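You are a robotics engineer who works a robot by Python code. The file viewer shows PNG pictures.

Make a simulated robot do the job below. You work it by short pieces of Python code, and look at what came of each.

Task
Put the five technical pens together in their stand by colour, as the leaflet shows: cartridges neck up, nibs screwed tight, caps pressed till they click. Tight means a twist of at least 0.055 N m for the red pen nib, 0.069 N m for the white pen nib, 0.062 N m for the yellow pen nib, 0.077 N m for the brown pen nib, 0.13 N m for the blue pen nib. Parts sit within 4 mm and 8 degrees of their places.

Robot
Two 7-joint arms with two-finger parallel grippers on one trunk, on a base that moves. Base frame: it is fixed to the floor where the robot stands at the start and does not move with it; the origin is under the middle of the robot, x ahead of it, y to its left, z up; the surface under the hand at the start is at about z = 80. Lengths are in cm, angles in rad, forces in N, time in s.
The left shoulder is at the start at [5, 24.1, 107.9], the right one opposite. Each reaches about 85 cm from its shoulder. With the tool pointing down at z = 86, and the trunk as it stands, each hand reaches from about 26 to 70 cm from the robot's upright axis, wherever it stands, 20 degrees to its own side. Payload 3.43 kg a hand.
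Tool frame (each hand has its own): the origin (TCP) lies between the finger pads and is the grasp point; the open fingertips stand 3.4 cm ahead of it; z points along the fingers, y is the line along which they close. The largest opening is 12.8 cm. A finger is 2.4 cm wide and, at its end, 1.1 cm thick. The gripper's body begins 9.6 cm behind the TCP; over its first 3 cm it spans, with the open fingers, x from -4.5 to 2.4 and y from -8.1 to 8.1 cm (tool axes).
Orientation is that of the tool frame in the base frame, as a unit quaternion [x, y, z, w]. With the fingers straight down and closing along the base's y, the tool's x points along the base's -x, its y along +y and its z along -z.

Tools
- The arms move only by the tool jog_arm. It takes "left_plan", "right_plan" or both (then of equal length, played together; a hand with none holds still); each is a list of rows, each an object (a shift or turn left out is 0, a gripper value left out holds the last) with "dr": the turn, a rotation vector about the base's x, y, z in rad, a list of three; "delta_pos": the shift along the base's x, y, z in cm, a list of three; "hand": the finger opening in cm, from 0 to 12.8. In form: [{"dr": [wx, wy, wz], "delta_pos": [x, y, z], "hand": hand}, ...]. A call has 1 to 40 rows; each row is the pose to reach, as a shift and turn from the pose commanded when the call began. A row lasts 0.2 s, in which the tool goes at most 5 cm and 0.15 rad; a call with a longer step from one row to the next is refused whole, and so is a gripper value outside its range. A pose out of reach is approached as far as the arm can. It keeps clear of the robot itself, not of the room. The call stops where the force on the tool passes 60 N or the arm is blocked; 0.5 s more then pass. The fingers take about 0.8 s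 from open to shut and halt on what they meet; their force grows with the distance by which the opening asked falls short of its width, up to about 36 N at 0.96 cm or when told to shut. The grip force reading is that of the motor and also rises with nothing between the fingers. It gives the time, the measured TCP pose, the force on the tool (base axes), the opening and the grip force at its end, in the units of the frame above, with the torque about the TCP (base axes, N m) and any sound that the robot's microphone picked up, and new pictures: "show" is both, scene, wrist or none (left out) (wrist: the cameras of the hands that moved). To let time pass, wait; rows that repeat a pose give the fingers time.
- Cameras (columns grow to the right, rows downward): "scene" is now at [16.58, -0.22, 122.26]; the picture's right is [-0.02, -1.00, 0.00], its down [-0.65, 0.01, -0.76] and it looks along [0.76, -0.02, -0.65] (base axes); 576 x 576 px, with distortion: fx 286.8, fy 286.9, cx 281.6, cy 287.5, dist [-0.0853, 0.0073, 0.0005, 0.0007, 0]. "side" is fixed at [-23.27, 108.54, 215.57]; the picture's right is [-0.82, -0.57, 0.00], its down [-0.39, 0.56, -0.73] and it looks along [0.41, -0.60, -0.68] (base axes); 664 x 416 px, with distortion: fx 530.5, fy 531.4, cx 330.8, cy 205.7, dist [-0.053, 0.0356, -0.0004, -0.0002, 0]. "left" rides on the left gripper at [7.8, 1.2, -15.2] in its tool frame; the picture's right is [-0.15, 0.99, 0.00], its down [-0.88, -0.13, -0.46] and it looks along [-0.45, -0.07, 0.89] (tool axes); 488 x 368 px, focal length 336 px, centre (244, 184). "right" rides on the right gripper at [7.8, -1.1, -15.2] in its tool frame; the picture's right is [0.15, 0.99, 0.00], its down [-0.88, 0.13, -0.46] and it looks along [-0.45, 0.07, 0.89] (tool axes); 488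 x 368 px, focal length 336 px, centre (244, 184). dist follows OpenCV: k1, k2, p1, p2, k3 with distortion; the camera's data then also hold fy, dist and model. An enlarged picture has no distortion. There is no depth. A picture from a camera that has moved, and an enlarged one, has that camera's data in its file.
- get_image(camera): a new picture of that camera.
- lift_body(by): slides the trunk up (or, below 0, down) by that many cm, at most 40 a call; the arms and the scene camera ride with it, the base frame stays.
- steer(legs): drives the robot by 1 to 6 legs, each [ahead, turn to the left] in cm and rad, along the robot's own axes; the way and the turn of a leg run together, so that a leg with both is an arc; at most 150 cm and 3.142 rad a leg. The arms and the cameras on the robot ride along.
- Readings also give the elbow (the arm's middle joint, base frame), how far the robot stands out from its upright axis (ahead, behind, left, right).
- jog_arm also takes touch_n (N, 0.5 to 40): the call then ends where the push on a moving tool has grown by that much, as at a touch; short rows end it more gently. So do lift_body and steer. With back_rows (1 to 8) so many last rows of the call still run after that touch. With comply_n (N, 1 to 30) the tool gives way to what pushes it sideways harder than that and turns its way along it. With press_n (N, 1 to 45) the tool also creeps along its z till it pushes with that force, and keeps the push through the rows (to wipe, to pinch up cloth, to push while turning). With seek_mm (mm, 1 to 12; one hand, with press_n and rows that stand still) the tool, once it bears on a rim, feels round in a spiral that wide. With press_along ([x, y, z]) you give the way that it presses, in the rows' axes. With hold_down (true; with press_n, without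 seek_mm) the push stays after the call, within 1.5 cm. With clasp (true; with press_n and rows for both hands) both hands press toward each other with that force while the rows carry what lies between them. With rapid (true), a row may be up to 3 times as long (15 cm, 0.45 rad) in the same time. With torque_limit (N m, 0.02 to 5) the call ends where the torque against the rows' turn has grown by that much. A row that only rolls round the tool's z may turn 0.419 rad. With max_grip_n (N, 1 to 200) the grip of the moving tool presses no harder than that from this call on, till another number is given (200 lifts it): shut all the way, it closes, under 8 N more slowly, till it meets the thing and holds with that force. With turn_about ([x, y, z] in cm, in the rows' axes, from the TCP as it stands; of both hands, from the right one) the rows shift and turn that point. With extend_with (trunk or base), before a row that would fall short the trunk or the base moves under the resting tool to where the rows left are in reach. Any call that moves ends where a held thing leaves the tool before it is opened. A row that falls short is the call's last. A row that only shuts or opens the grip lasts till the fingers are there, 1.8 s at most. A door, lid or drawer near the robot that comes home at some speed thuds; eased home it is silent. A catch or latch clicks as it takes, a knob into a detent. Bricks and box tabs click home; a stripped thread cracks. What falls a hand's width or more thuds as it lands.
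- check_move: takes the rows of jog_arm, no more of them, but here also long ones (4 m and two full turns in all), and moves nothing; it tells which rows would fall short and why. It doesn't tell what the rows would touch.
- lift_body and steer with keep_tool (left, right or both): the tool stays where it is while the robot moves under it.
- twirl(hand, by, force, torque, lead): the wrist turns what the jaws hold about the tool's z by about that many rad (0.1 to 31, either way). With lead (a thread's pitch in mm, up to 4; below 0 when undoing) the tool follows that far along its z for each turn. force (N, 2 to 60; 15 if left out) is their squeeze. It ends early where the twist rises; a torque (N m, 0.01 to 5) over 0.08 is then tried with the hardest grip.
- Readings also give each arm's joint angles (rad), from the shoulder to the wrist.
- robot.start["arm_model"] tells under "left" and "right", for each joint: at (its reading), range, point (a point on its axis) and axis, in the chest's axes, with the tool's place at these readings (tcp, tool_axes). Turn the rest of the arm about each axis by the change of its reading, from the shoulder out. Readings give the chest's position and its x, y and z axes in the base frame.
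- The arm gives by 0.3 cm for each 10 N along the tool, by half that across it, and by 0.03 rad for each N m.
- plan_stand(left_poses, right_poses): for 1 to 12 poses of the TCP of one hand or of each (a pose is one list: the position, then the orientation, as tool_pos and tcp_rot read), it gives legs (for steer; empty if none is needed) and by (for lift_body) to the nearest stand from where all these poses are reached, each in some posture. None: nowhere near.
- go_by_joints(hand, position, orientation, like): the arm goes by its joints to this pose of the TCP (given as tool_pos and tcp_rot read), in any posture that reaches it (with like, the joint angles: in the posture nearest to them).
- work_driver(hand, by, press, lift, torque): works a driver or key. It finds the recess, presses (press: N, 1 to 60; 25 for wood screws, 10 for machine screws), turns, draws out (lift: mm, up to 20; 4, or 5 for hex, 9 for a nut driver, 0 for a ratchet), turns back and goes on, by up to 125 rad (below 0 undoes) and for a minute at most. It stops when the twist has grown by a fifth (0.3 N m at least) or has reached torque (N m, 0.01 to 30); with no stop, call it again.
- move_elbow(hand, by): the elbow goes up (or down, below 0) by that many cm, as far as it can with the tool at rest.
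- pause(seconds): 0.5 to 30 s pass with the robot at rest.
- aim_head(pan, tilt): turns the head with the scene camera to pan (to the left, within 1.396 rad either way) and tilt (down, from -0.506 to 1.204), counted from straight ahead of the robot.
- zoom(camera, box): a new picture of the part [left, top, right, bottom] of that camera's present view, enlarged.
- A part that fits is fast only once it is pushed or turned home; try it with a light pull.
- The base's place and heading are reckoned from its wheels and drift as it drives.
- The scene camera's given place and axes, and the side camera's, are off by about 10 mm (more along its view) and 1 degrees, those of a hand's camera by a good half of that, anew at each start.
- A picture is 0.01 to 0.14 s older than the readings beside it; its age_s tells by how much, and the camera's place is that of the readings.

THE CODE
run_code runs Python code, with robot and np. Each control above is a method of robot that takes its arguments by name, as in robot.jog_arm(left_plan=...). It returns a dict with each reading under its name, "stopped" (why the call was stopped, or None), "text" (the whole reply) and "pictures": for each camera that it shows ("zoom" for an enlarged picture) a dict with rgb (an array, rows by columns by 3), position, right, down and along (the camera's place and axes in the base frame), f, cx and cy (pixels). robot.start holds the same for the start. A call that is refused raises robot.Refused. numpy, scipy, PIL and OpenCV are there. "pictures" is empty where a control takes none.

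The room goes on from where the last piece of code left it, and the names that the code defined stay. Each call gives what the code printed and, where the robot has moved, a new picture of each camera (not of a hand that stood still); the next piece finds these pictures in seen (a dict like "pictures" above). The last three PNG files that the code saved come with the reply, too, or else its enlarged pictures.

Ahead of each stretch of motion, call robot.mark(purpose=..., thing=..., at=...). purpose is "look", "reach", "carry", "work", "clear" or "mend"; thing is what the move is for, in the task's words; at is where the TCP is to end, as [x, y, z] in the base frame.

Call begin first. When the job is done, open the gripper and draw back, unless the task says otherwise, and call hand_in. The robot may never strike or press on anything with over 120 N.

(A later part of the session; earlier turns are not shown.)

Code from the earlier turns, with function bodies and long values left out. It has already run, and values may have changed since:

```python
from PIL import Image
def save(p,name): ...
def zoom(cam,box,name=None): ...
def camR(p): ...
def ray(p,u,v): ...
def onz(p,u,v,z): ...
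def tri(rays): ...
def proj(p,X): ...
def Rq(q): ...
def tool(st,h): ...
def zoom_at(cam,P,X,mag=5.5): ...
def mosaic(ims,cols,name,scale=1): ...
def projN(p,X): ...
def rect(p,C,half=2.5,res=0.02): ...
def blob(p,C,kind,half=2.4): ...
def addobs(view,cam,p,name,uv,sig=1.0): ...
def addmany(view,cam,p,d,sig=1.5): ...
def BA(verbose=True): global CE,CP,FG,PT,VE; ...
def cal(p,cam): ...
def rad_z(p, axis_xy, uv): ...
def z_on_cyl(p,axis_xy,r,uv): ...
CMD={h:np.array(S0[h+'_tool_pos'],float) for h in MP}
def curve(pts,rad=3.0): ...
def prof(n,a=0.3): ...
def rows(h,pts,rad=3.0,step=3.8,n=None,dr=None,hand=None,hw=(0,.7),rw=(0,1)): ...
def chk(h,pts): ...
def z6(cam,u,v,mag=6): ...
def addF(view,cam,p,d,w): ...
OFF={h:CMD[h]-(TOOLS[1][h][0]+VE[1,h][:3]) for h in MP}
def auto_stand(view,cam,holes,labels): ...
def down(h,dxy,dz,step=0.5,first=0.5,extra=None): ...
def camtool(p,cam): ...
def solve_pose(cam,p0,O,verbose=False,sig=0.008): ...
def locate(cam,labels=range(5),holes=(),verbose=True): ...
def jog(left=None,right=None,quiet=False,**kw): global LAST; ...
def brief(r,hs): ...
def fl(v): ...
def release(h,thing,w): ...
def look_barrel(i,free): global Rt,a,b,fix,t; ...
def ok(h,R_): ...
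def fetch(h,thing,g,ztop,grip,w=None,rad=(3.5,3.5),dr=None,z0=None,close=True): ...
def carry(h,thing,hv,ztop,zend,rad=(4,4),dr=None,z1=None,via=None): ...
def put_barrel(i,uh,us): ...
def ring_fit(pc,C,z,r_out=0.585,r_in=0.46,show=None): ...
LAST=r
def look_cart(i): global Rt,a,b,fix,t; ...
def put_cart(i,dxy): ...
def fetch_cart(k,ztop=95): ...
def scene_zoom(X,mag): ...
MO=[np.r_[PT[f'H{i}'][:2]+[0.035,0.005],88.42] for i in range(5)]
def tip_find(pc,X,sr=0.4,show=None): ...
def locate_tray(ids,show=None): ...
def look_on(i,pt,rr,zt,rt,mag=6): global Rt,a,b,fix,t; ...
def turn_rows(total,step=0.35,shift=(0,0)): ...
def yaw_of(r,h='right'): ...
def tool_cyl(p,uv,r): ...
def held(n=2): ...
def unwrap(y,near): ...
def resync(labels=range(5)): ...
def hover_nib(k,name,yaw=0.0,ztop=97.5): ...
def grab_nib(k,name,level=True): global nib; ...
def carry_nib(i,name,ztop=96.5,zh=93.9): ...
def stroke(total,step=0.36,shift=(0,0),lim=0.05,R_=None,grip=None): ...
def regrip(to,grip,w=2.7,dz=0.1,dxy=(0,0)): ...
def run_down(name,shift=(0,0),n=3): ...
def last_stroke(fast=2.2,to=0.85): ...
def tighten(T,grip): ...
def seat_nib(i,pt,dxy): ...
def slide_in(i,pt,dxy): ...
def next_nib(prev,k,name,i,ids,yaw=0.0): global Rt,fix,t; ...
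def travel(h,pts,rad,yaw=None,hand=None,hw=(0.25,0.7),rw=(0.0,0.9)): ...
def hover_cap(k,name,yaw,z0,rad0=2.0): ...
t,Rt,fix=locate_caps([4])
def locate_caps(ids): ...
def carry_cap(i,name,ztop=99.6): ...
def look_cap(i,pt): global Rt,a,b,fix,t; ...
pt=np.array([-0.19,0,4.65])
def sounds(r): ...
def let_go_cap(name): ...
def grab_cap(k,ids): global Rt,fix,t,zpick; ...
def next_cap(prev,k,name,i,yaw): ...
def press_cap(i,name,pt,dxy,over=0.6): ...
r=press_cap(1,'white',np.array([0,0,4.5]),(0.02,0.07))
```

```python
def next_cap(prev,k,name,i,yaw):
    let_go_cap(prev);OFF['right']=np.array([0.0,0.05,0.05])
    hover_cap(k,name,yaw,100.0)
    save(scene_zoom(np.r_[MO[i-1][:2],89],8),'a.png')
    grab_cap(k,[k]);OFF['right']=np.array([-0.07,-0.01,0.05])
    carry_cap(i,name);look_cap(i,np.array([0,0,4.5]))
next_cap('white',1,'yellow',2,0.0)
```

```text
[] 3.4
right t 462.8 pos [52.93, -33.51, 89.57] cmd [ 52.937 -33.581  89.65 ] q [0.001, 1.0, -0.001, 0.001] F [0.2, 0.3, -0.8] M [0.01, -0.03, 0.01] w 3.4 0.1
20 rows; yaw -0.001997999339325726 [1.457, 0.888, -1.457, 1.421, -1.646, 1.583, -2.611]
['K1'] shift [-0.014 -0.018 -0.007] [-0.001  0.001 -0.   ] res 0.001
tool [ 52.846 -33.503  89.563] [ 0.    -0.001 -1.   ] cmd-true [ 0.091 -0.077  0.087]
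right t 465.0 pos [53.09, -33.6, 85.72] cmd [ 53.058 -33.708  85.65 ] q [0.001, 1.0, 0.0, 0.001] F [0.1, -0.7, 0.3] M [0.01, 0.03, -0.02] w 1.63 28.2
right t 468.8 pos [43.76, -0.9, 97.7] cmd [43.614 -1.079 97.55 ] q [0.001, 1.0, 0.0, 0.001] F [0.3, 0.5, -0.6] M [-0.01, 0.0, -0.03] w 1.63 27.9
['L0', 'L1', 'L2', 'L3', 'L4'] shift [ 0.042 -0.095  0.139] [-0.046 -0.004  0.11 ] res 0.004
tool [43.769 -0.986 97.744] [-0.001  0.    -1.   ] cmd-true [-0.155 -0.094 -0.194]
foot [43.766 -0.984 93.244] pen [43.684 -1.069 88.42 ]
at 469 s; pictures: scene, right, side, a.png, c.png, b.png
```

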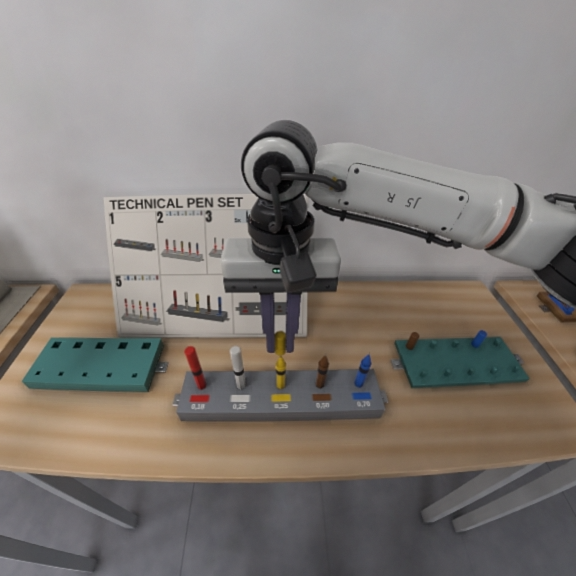

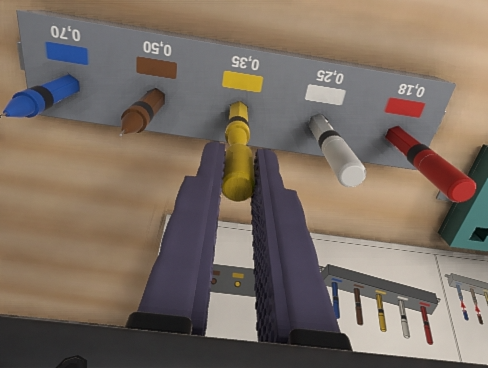

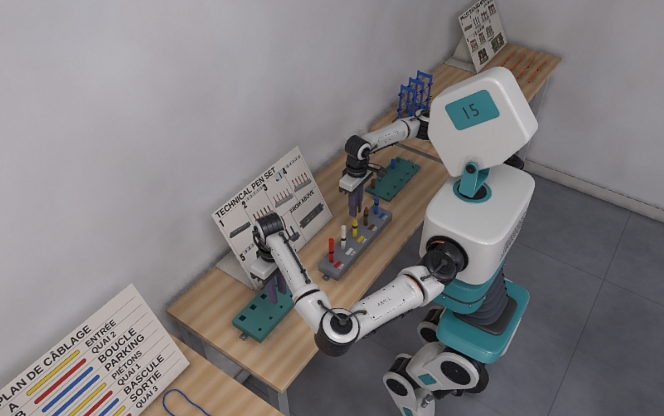

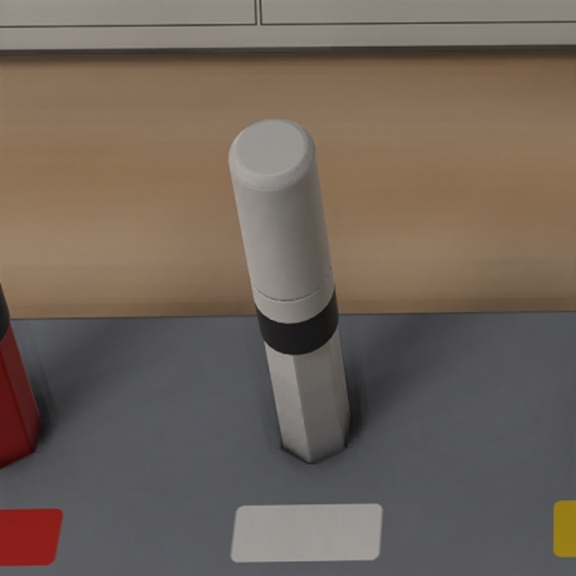

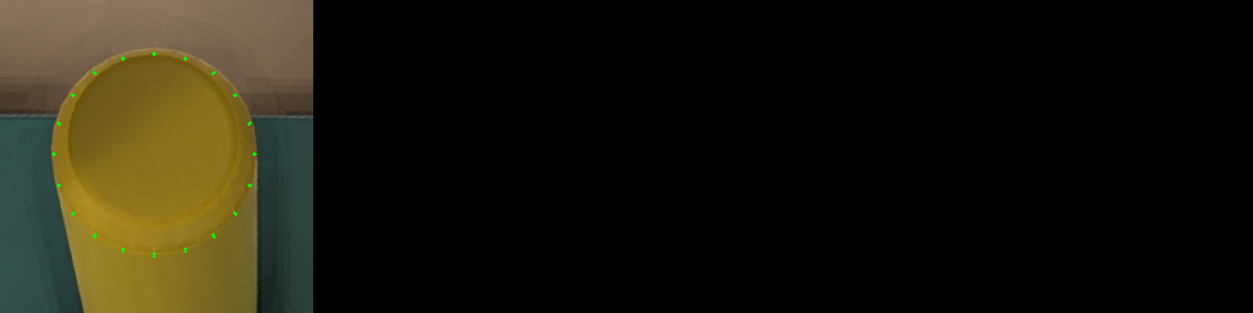

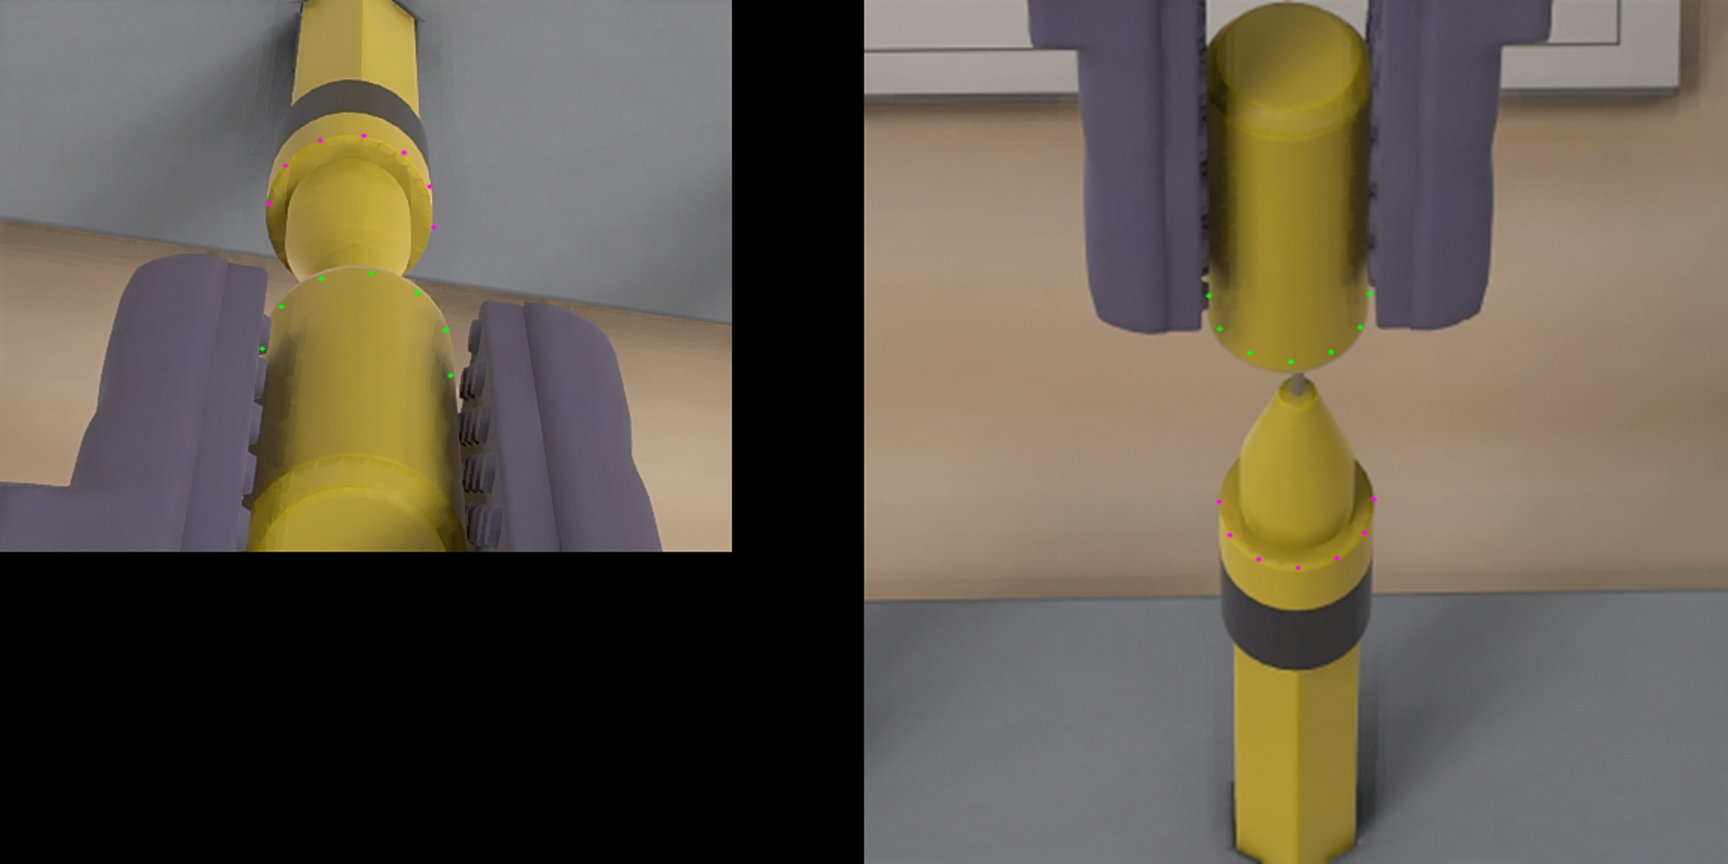

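```python
r=press_cap(2,'yellow',np.array([0.02,0.02,4.65]),(-0.06,-0.09))
assert 'snap' in str(r.get('heard'))
save(np.array(Image.open('b.png')),'d.png')
next_cap('yellow',0,'brown',3,0.0)
import os;os.utime('d.png');os.utime('b.png')
```

```text
right t 471.9 pos [43.66, -0.96, 94.19] cmd [43.554 -1.169 93.606] q [0.001, 1.0, 0.001, 0.004] F [-0.4, 0.3, 14.9] M [-0.03, 0.04, -0.01] w 1.63 28.9
{'heard': 'snap'}
['L0', 'L1', 'L2', 'L3', 'L4'] shift [-0.043  0.081 -0.008] [-0.059  0.007  0.061] res 0.002
tool [43.643 -1.062 94.199] [ 0.006  0.001 -1.   ] cmd-true [-0.089 -0.108 -0.592]
foot [43.649 -1.035 89.549] pen [43.684 -1.069 88.42 ]
[] 3.4
right t 475.9 pos [52.95, -28.46, 89.67] cmd [ 52.972 -28.587  89.65 ] q [0.0, 1.0, -0.002, 0.001] F [0.3, 0.0, -0.6] M [-0.01, 0.03, -0.03] w 3.4 0.1
15 rows; yaw 3.999988000014667e-06 [1.461, 0.803, -1.457, 1.457, -1.655, 1.592, -2.491]
['K0'] shift [-0.033  0.036 -0.012] [ 0.003  0.003 -0.   ] res 0.002
tool [ 52.944 -28.502  89.669] [ 0.002 -0.003 -1.   ] cmd-true [ 0.028 -0.085 -0.019]
right t 478.3 pos [53.07, -28.67, 85.63] cmd [ 53.029 -28.722  85.65 ] q [0.001, 1.0, -0.002, 0.001] F [0.0, 0.4, -0.7] M [0.0, 0.0, 0.02] w 1.62 27.5
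right t 481.6 pos [43.55, -8.07, 97.6] cmd [43.586 -8.099 97.55 ] q [0.001, 1.0, -0.002, 0.001] F [0.1, 0.3, 0.0] M [-0.03, -0.01, 0.0] w 1.62 27.3
['L1', 'L2', 'L3', 'L4'] shift [ 0.04  -0.044  0.135] [-0.005 -0.004  0.123] res 0.002
tool [43.614 -8.133 97.551] [ 0.002 -0.001 -1.   ] cmd-true [-0.028  0.033 -0.001]
foot [43.625 -8.137 93.051] pen [43.656 -8.089 88.42 ]
at 482 s; pictures: scene, right, side, c.png, b.png, d.png
```

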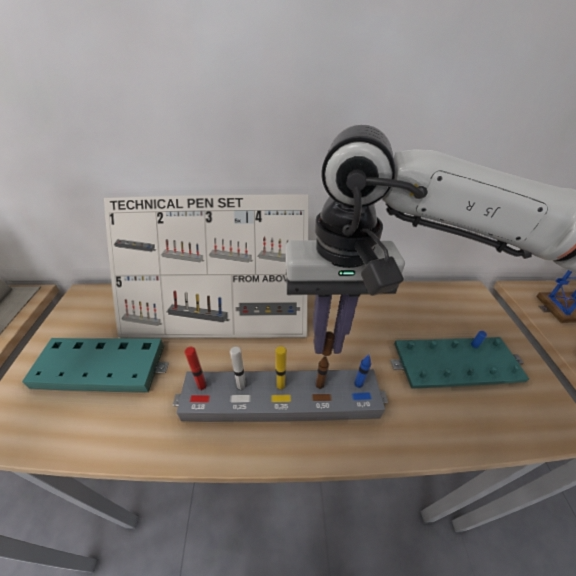

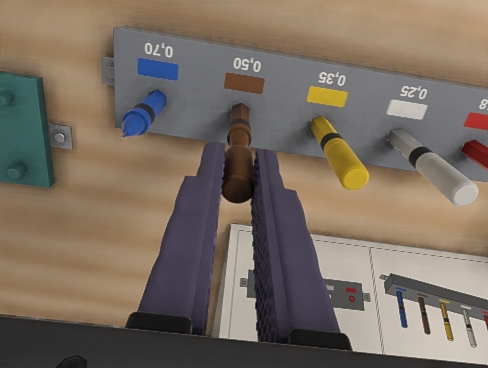

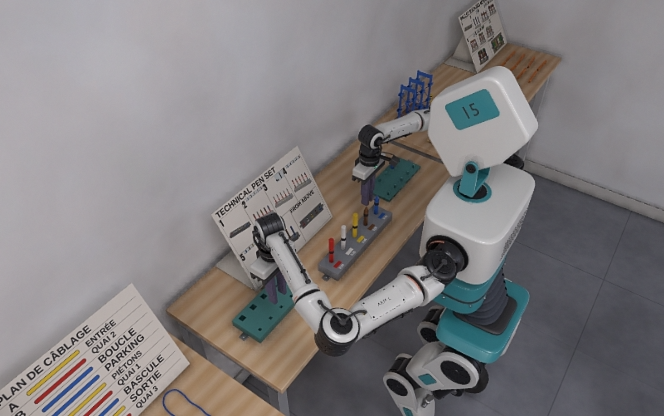

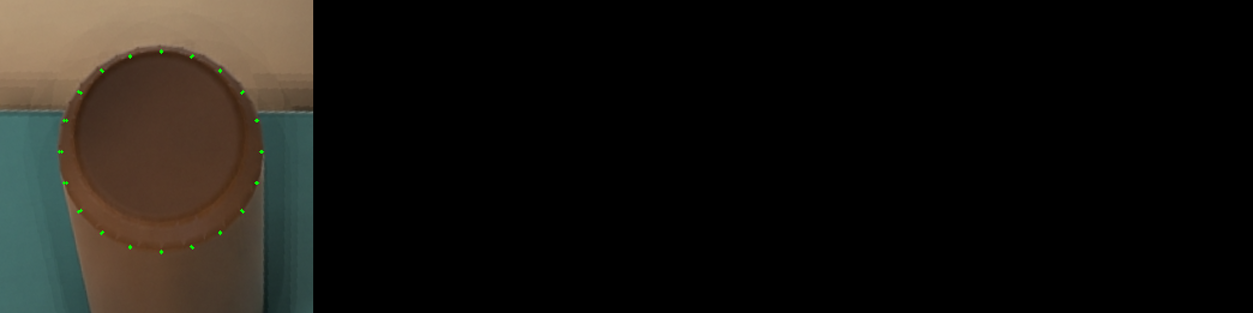

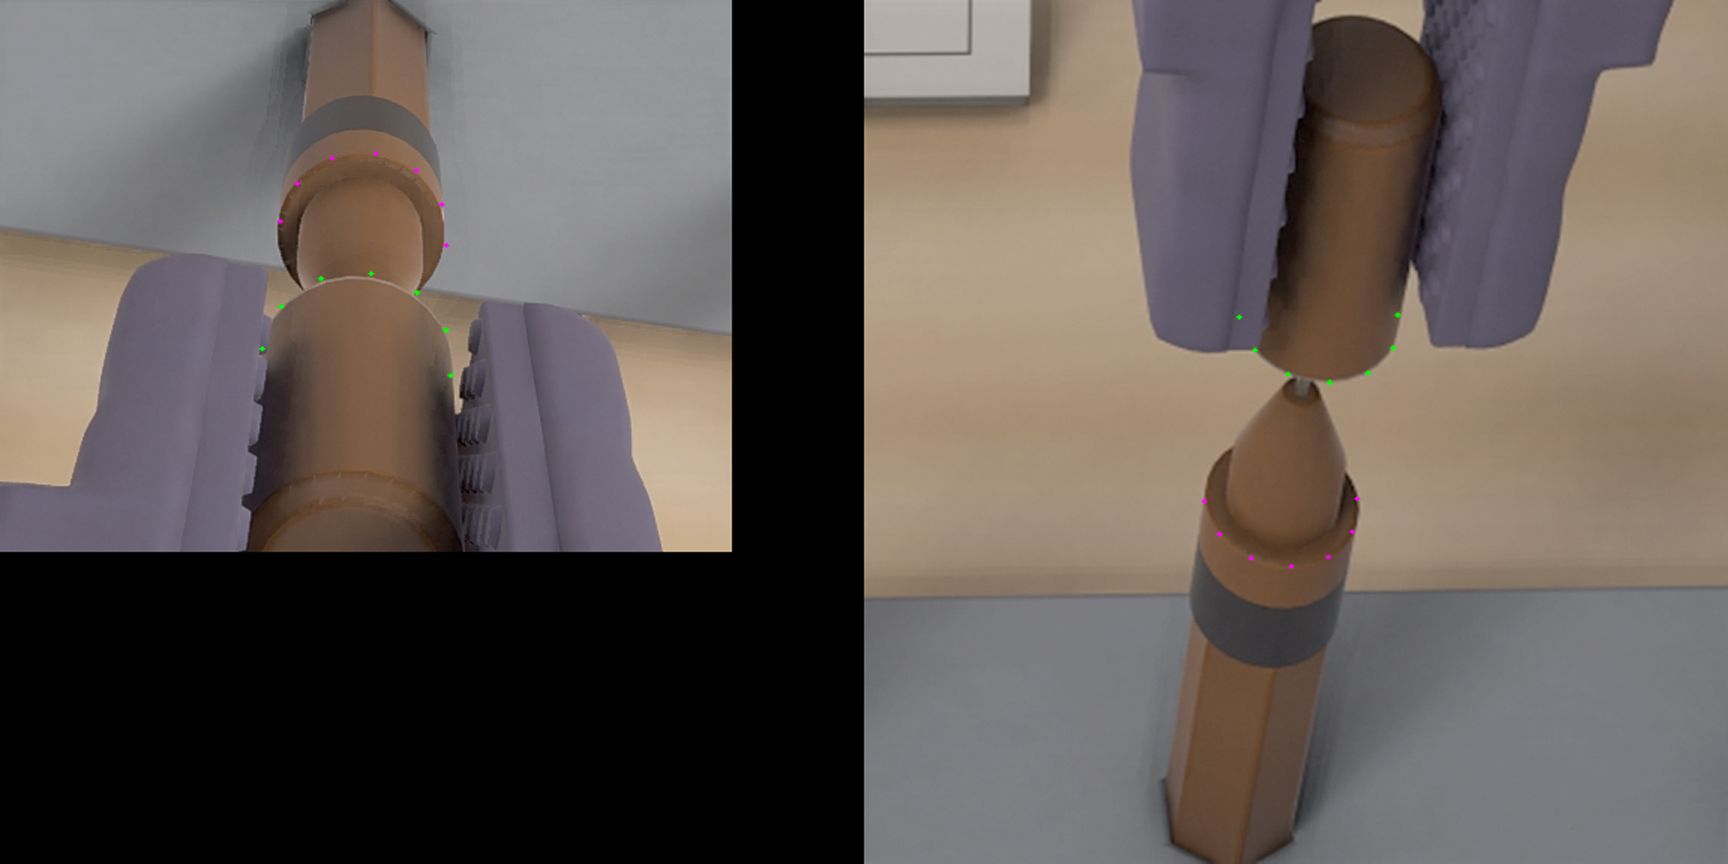

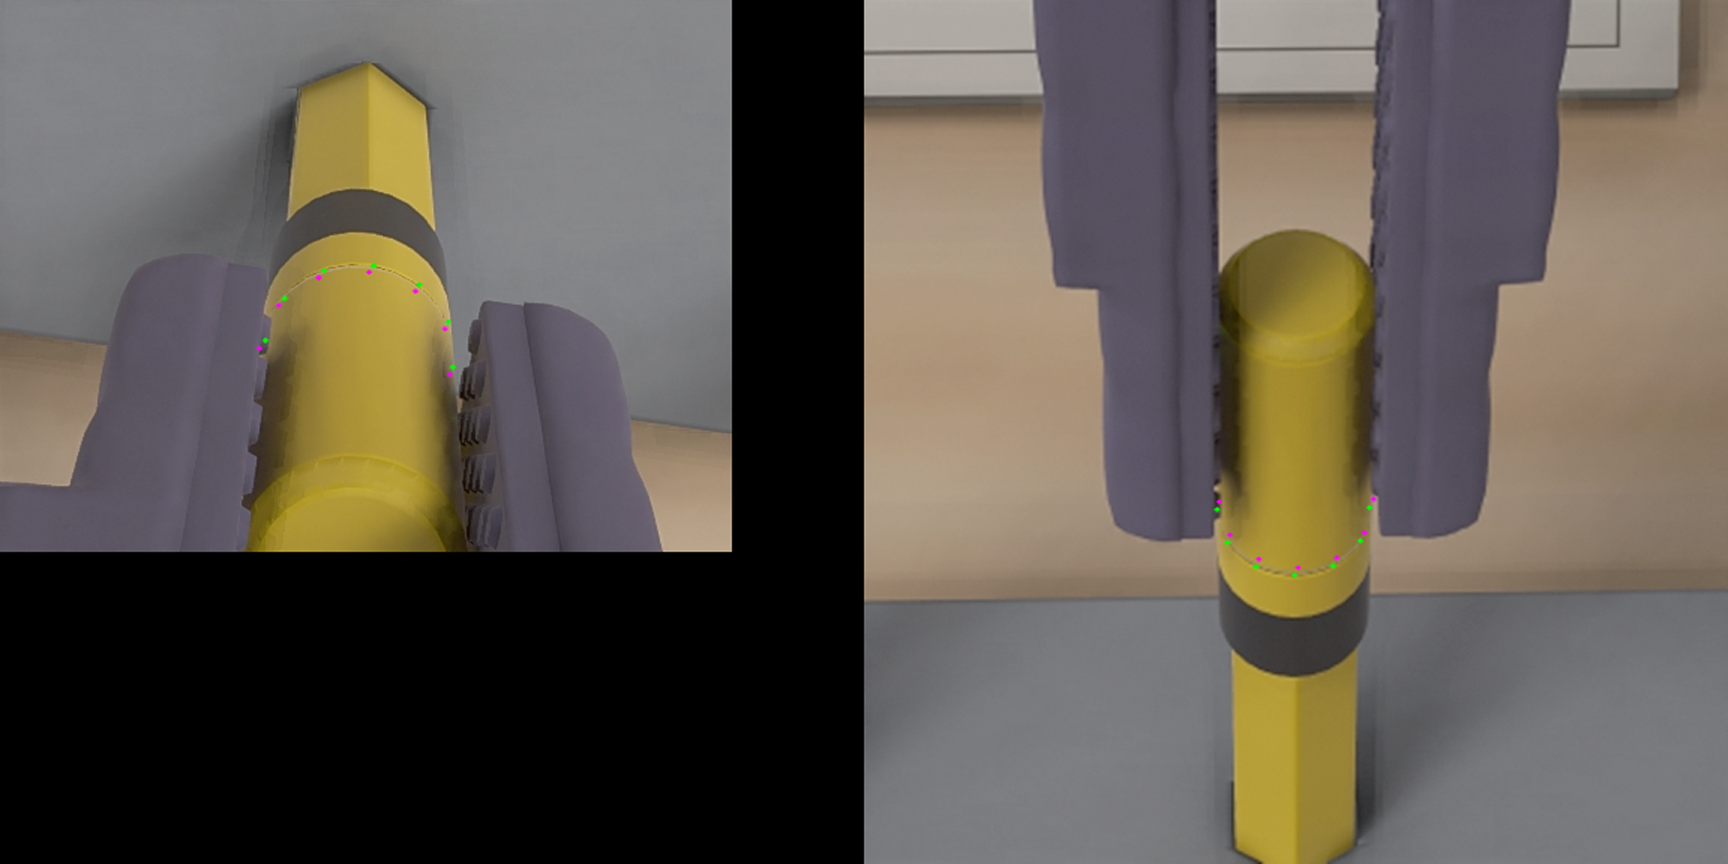

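```python
r=press_cap(3,'brown',np.array([-0.03,0.0,4.5]),(0.0,0.04))
assert 'snap' in str(r.get('heard'))
save(np.array(Image.open('b.png')),'d.png')
next_cap('brown',3,'blue',4,-0.2)
os.utime('d.png');os.utime('b.png')
```

```text
right t 484.6 pos [43.64, -8.11, 94.41] cmd [43.586 -8.059 93.649] q [0.001, 1.0, -0.001, 0.002] F [-0.4, -0.7, 12.7] M [-0.04, 0.12, 0.02] w 1.62 27.6
{'heard': 'snap'}
['L1', 'L2', 'L3', 'L4'] shift [-0.091 -0.138 -0.054] [-0.045  0.014  0.026] res 0.003
tool [43.681 -8.046 94.165] [ 0.006 -0.    -1.   ] cmd-true [-0.095 -0.013 -0.516]
foot [43.738 -8.048 89.665] pen [43.656 -8.089 88.42 ]
[] 3.4
right t 489.2 pos [52.95, -43.51, 89.58] cmd [ 52.856 -43.482  89.65 ] q [0.102, 0.995, -0.001, 0.0] F [-0.6, -0.3, 0.1] M [-0.01, 0.04, -0.02] w 3.4 0.1
18 rows; yaw -0.2043112264213602 [1.449, 0.997, -1.436, 1.255, -1.646, 1.58, -2.684]
['K3'] shift [-0.056  0.044 -0.025] [ 0.003  0.004 -0.   ] res 0.003
tool [ 52.876 -43.421  89.512] [-0.    -0.001 -1.   ] cmd-true [-0.02  -0.061  0.138]
right t 491.2 pos [53.03, -43.62, 85.6] cmd [ 52.867 -43.593  85.65 ] q [0.102, 0.995, -0.001, 0.0] F [-0.1, -1.1, -0.2] M [-0.02, 0.02, -0.02] w 1.6 21.3
right t 494.6 pos [43.74, -14.99, 97.44] cmd [ 43.554 -15.118  97.55 ] q [0.0, 1.0, 0.001, 0.002] F [-0.2, -0.8, 0.8] M [0.02, 0.0, -0.05] w 1.57 27.8
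['L2', 'L3', 'L4'] shift [ 0.008 -0.14  -0.046] [-0.05  -0.004 -0.141] res 0.006
tool [ 43.718 -15.156  97.372] [-0.001  0.003 -1.   ] cmd-true [-0.165  0.039  0.178]
foot [ 43.715 -15.143  92.872] pen [ 43.624 -15.108  88.42 ]
at 495 s; pictures: scene, right, side, c.png, b.png, d.png
```

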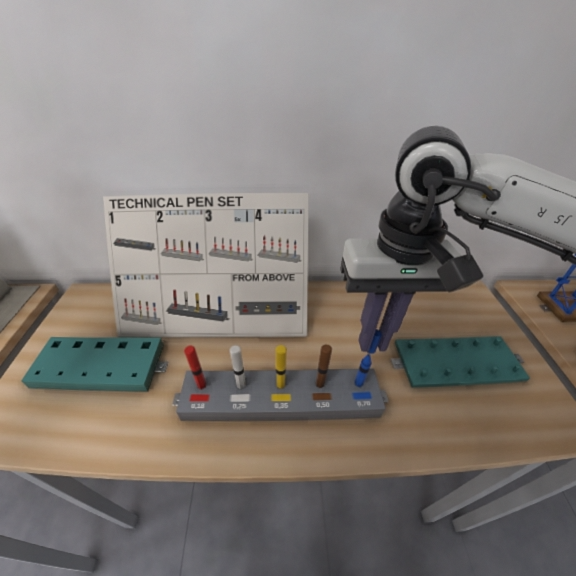

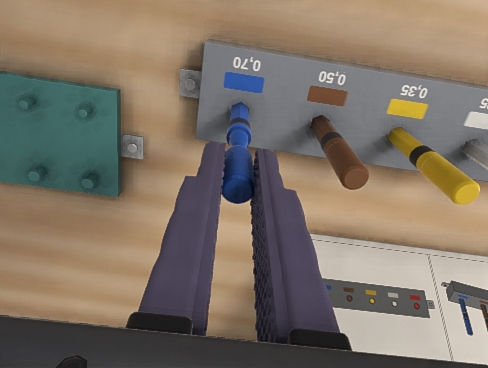

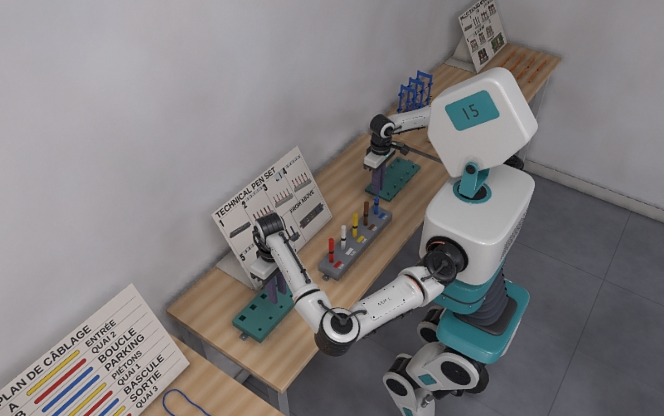

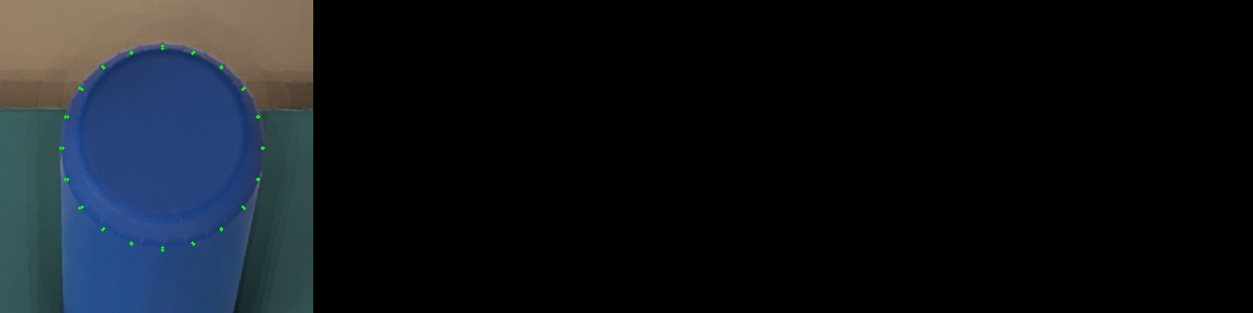

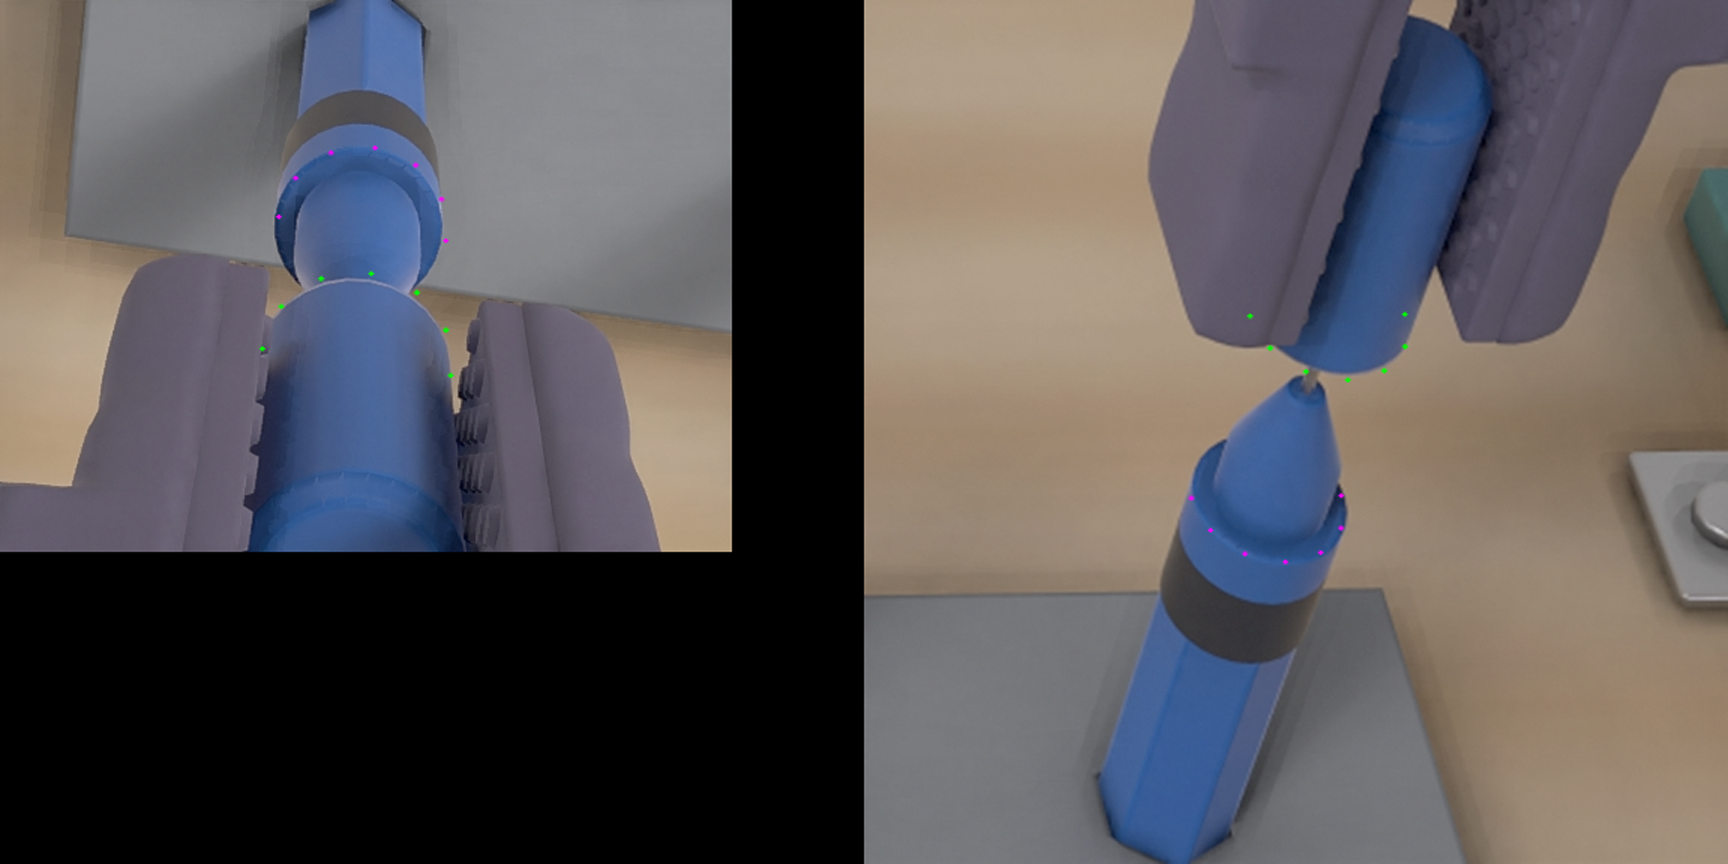

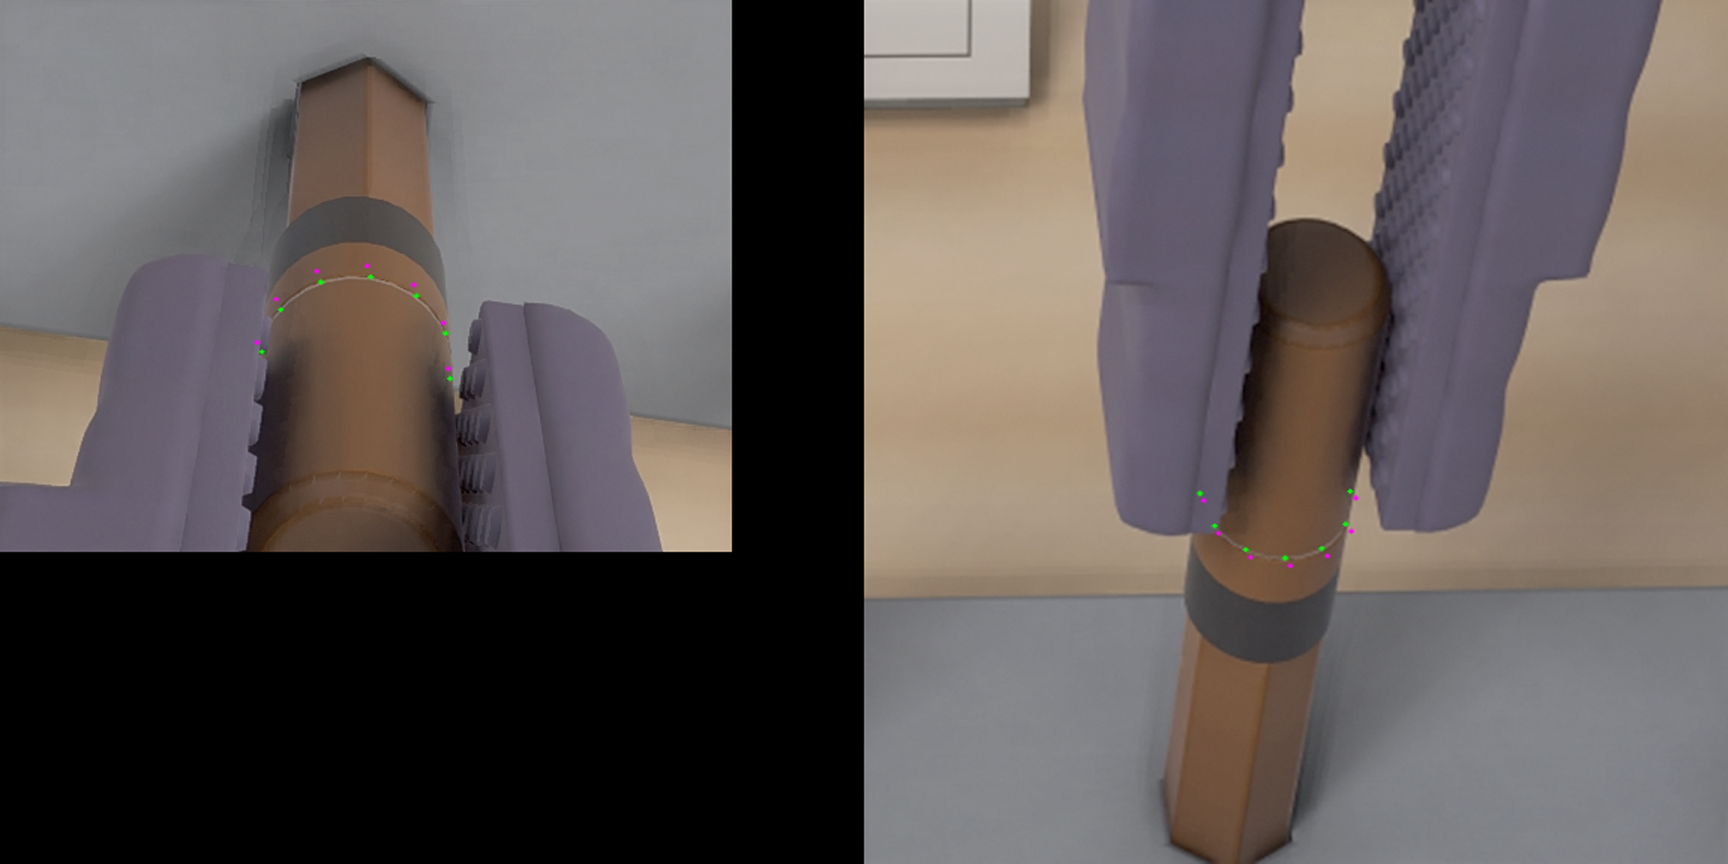

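```python
print(CMD['right'])
r=press_cap(4,'blue',np.array([-0.03,-0.01,4.42]),(-0.11,0.01))
print(r.get('heard'), r.get('stopped'))
print(r['text'])
```

```text
[ 43.554 -15.118  97.55 ]
right t 497.7 pos [43.56, -15.1, 94.25] cmd [ 43.444 -15.108  93.748] q [0.001, 1.0, 0.002, 0.004] F [0.7, -0.4, 8.1] M [-0.09, 0.0, -0.02] w 1.57 28.4
{'heard': 'snap'}
['L2', 'L3', 'L4'] shift [ 0.138 -0.073 -0.104] [-0.028 -0.028 -0.006] res 0.002
tool [ 43.548 -15.092  94.118] [ 0.006  0.002 -1.   ] cmd-true [-0.105 -0.015 -0.37 ]
foot [ 43.603 -15.092  89.698] pen [ 43.624 -15.108  88.42 ]
snap None
time: 497.7
left_tool_pos: [40.78, 42.83, 102.18]
left_tcp_rot: [0.0, 1.0, 0.001, 0.0]
left_wrist_force: [-0.2, -0.3, 0.4]
left_moment: [0.0, -0.02, 0.0]
left_gripper_width: 2.81
left_gripper_force: 0.0
left_joint angles: [1.97, 1.325, -1.691, 1.763, 1.719, -1.817, 0.45]
left_elbow: [13.9, 53.67, 118.14]
right_tool_pos: [43.56, -15.1, 94.25]
right_tcp_rot: [0.001, 1.0, 0.002, 0.004]
right_wrist_force: [0.7, -0.4, 8.1]
right_moment: [-0.09, 0.0, -0.02]
right_gripper_width: 1.57
right_gripper_force: 28.4
right_joint angles: [1.548, 0.679, -1.447, 1.866, -1.56, 1.677, -1.955]
right_elbow: [30.47, -42.23, 114.64]
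right joints allow a turn about the tool's z of: [4.887, -1.047]
trunk travel left (down, up): [-32.1, 8.0]
robot x, y, heading: [0.2, -0.06, -0.002]
stands out: [47.9, 28.0, 59.7, 48.2]
chest position: [0.04, -0.06, 114.8]
chest axes: [[1.0, 0.0, 0.0006], [0.0, 1.0, -0.0002], [-0.0006, 0.0002, 1.0]]
head pan, tilt: [-0.023, 0.714]
heard: snap
at 498 s; pictures: scene, right, side, b.png
```

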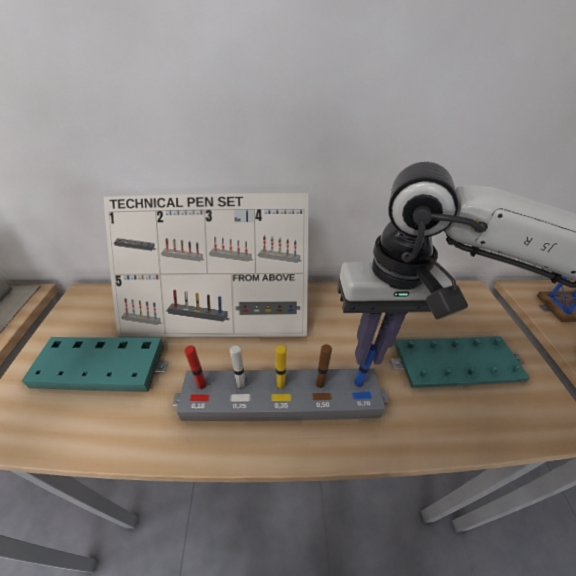

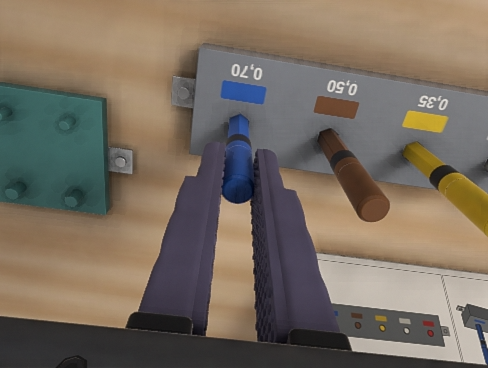

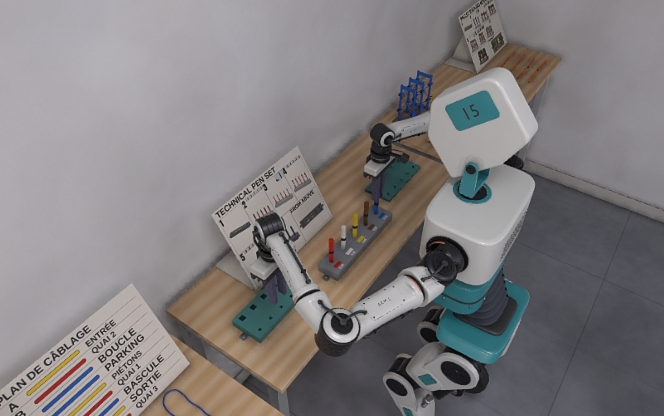

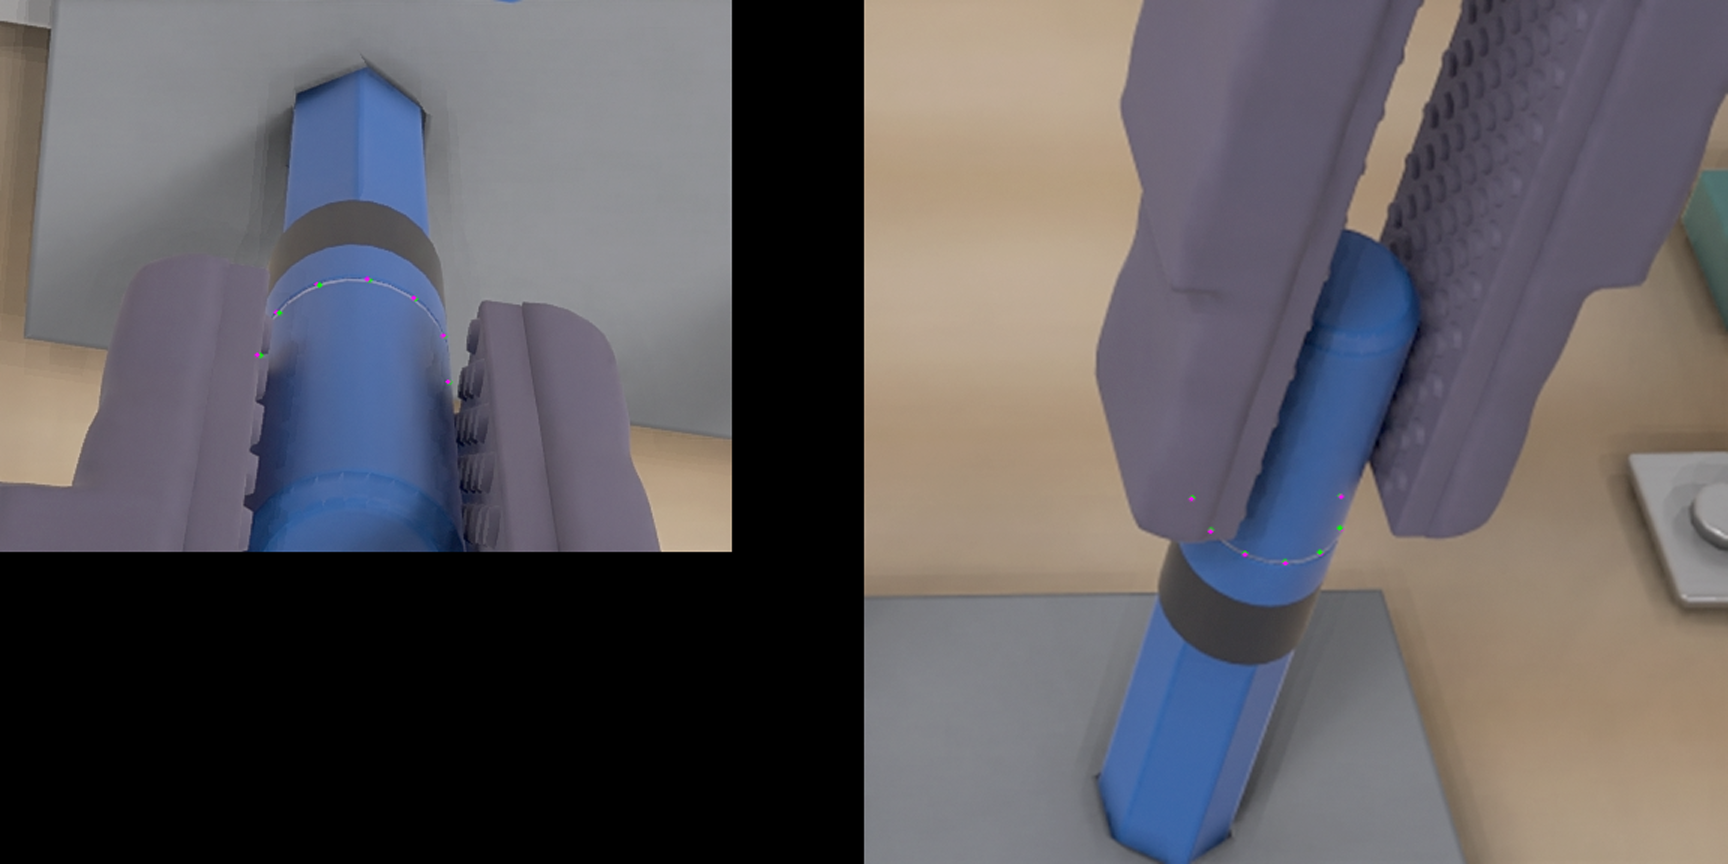

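```python
let_go_cap('blue')
c=CMD['right'].copy();print(c)
R_=rows('right',[[c[0],c[1],101],[40,-30,104]],rad=2)
print(len(R_), ok('right',R_))
print(R_[:4],R_[-1])
```

```text
[] 3.4
[ 43.444 -15.108  94.148]
9 None
[{'delta_pos': [0.0, 0.0, 0.4281]}, {'delta_pos': [0.0, 0.0, 2.4272]}, {'delta_pos': [-0.0255, -0.1103, 5.7166]}, {'delta_pos': [-0.6485, -2.8043, 7.4168]}] {'delta_pos': [-3.4436, -14.8923, 9.8519]}
at 498 s; pictures: scene, right, side
```

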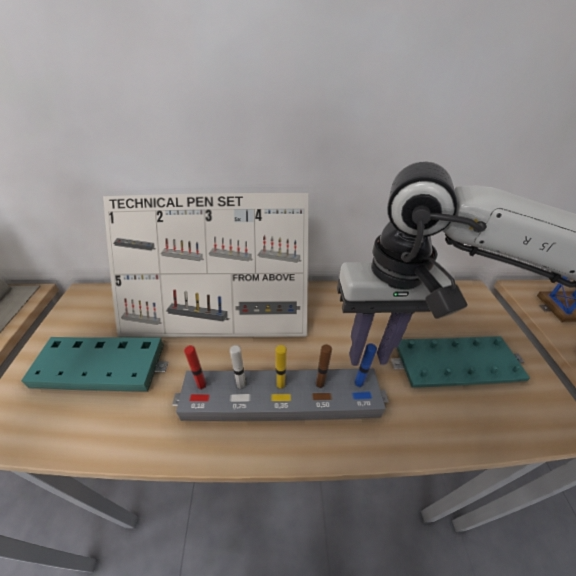

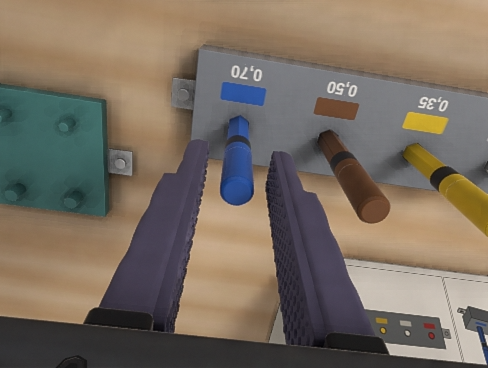

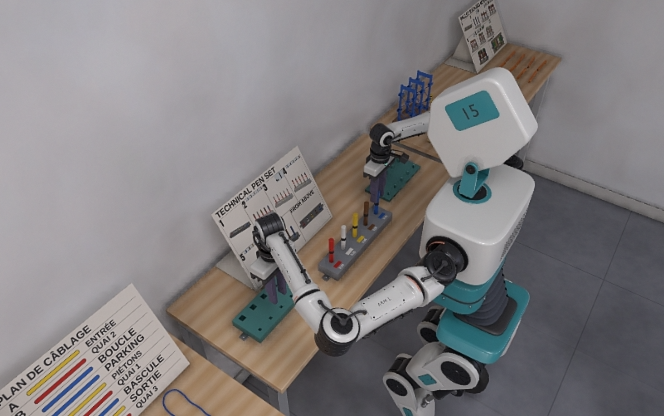

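```python
robot.mark(purpose='clear',thing='blue pen cap',at=[40.0,-30.0,104.0])
r=jog(right=R_)
print(sounds(r))
mosaic([scene_zoom(np.r_[MO[i][:2],89],7.5)['rgb'][60:520,138:438] for i in range(5)],5,'a.png')
z=robot.zoom(camera='scene',box=[100,185,320,345])
from PIL import Image
Image.fromarray(np.asarray(z['pictures']['zoom']['rgb']).astype(np.uint8)).save('b.png')
z=robot.zoom(camera='scene',box=[165,320,400,430])
Image.fromarray(np.asarray(z['pictures']['zoom']['rgb']).astype(np.uint8)).save('c.png')
```

```text
right t 500.4 pos [40.07, -30.06, 103.87] cmd [ 40. -30. 104.] q [0.0, 1.0, 0.002, -0.001] F [-0.3, -0.2, -0.8] M [-0.02, 0.02, 0.02] w 3.4 0.2
[]
at 500 s; pictures: scene, right, side, a.png, b.png, c.png
```

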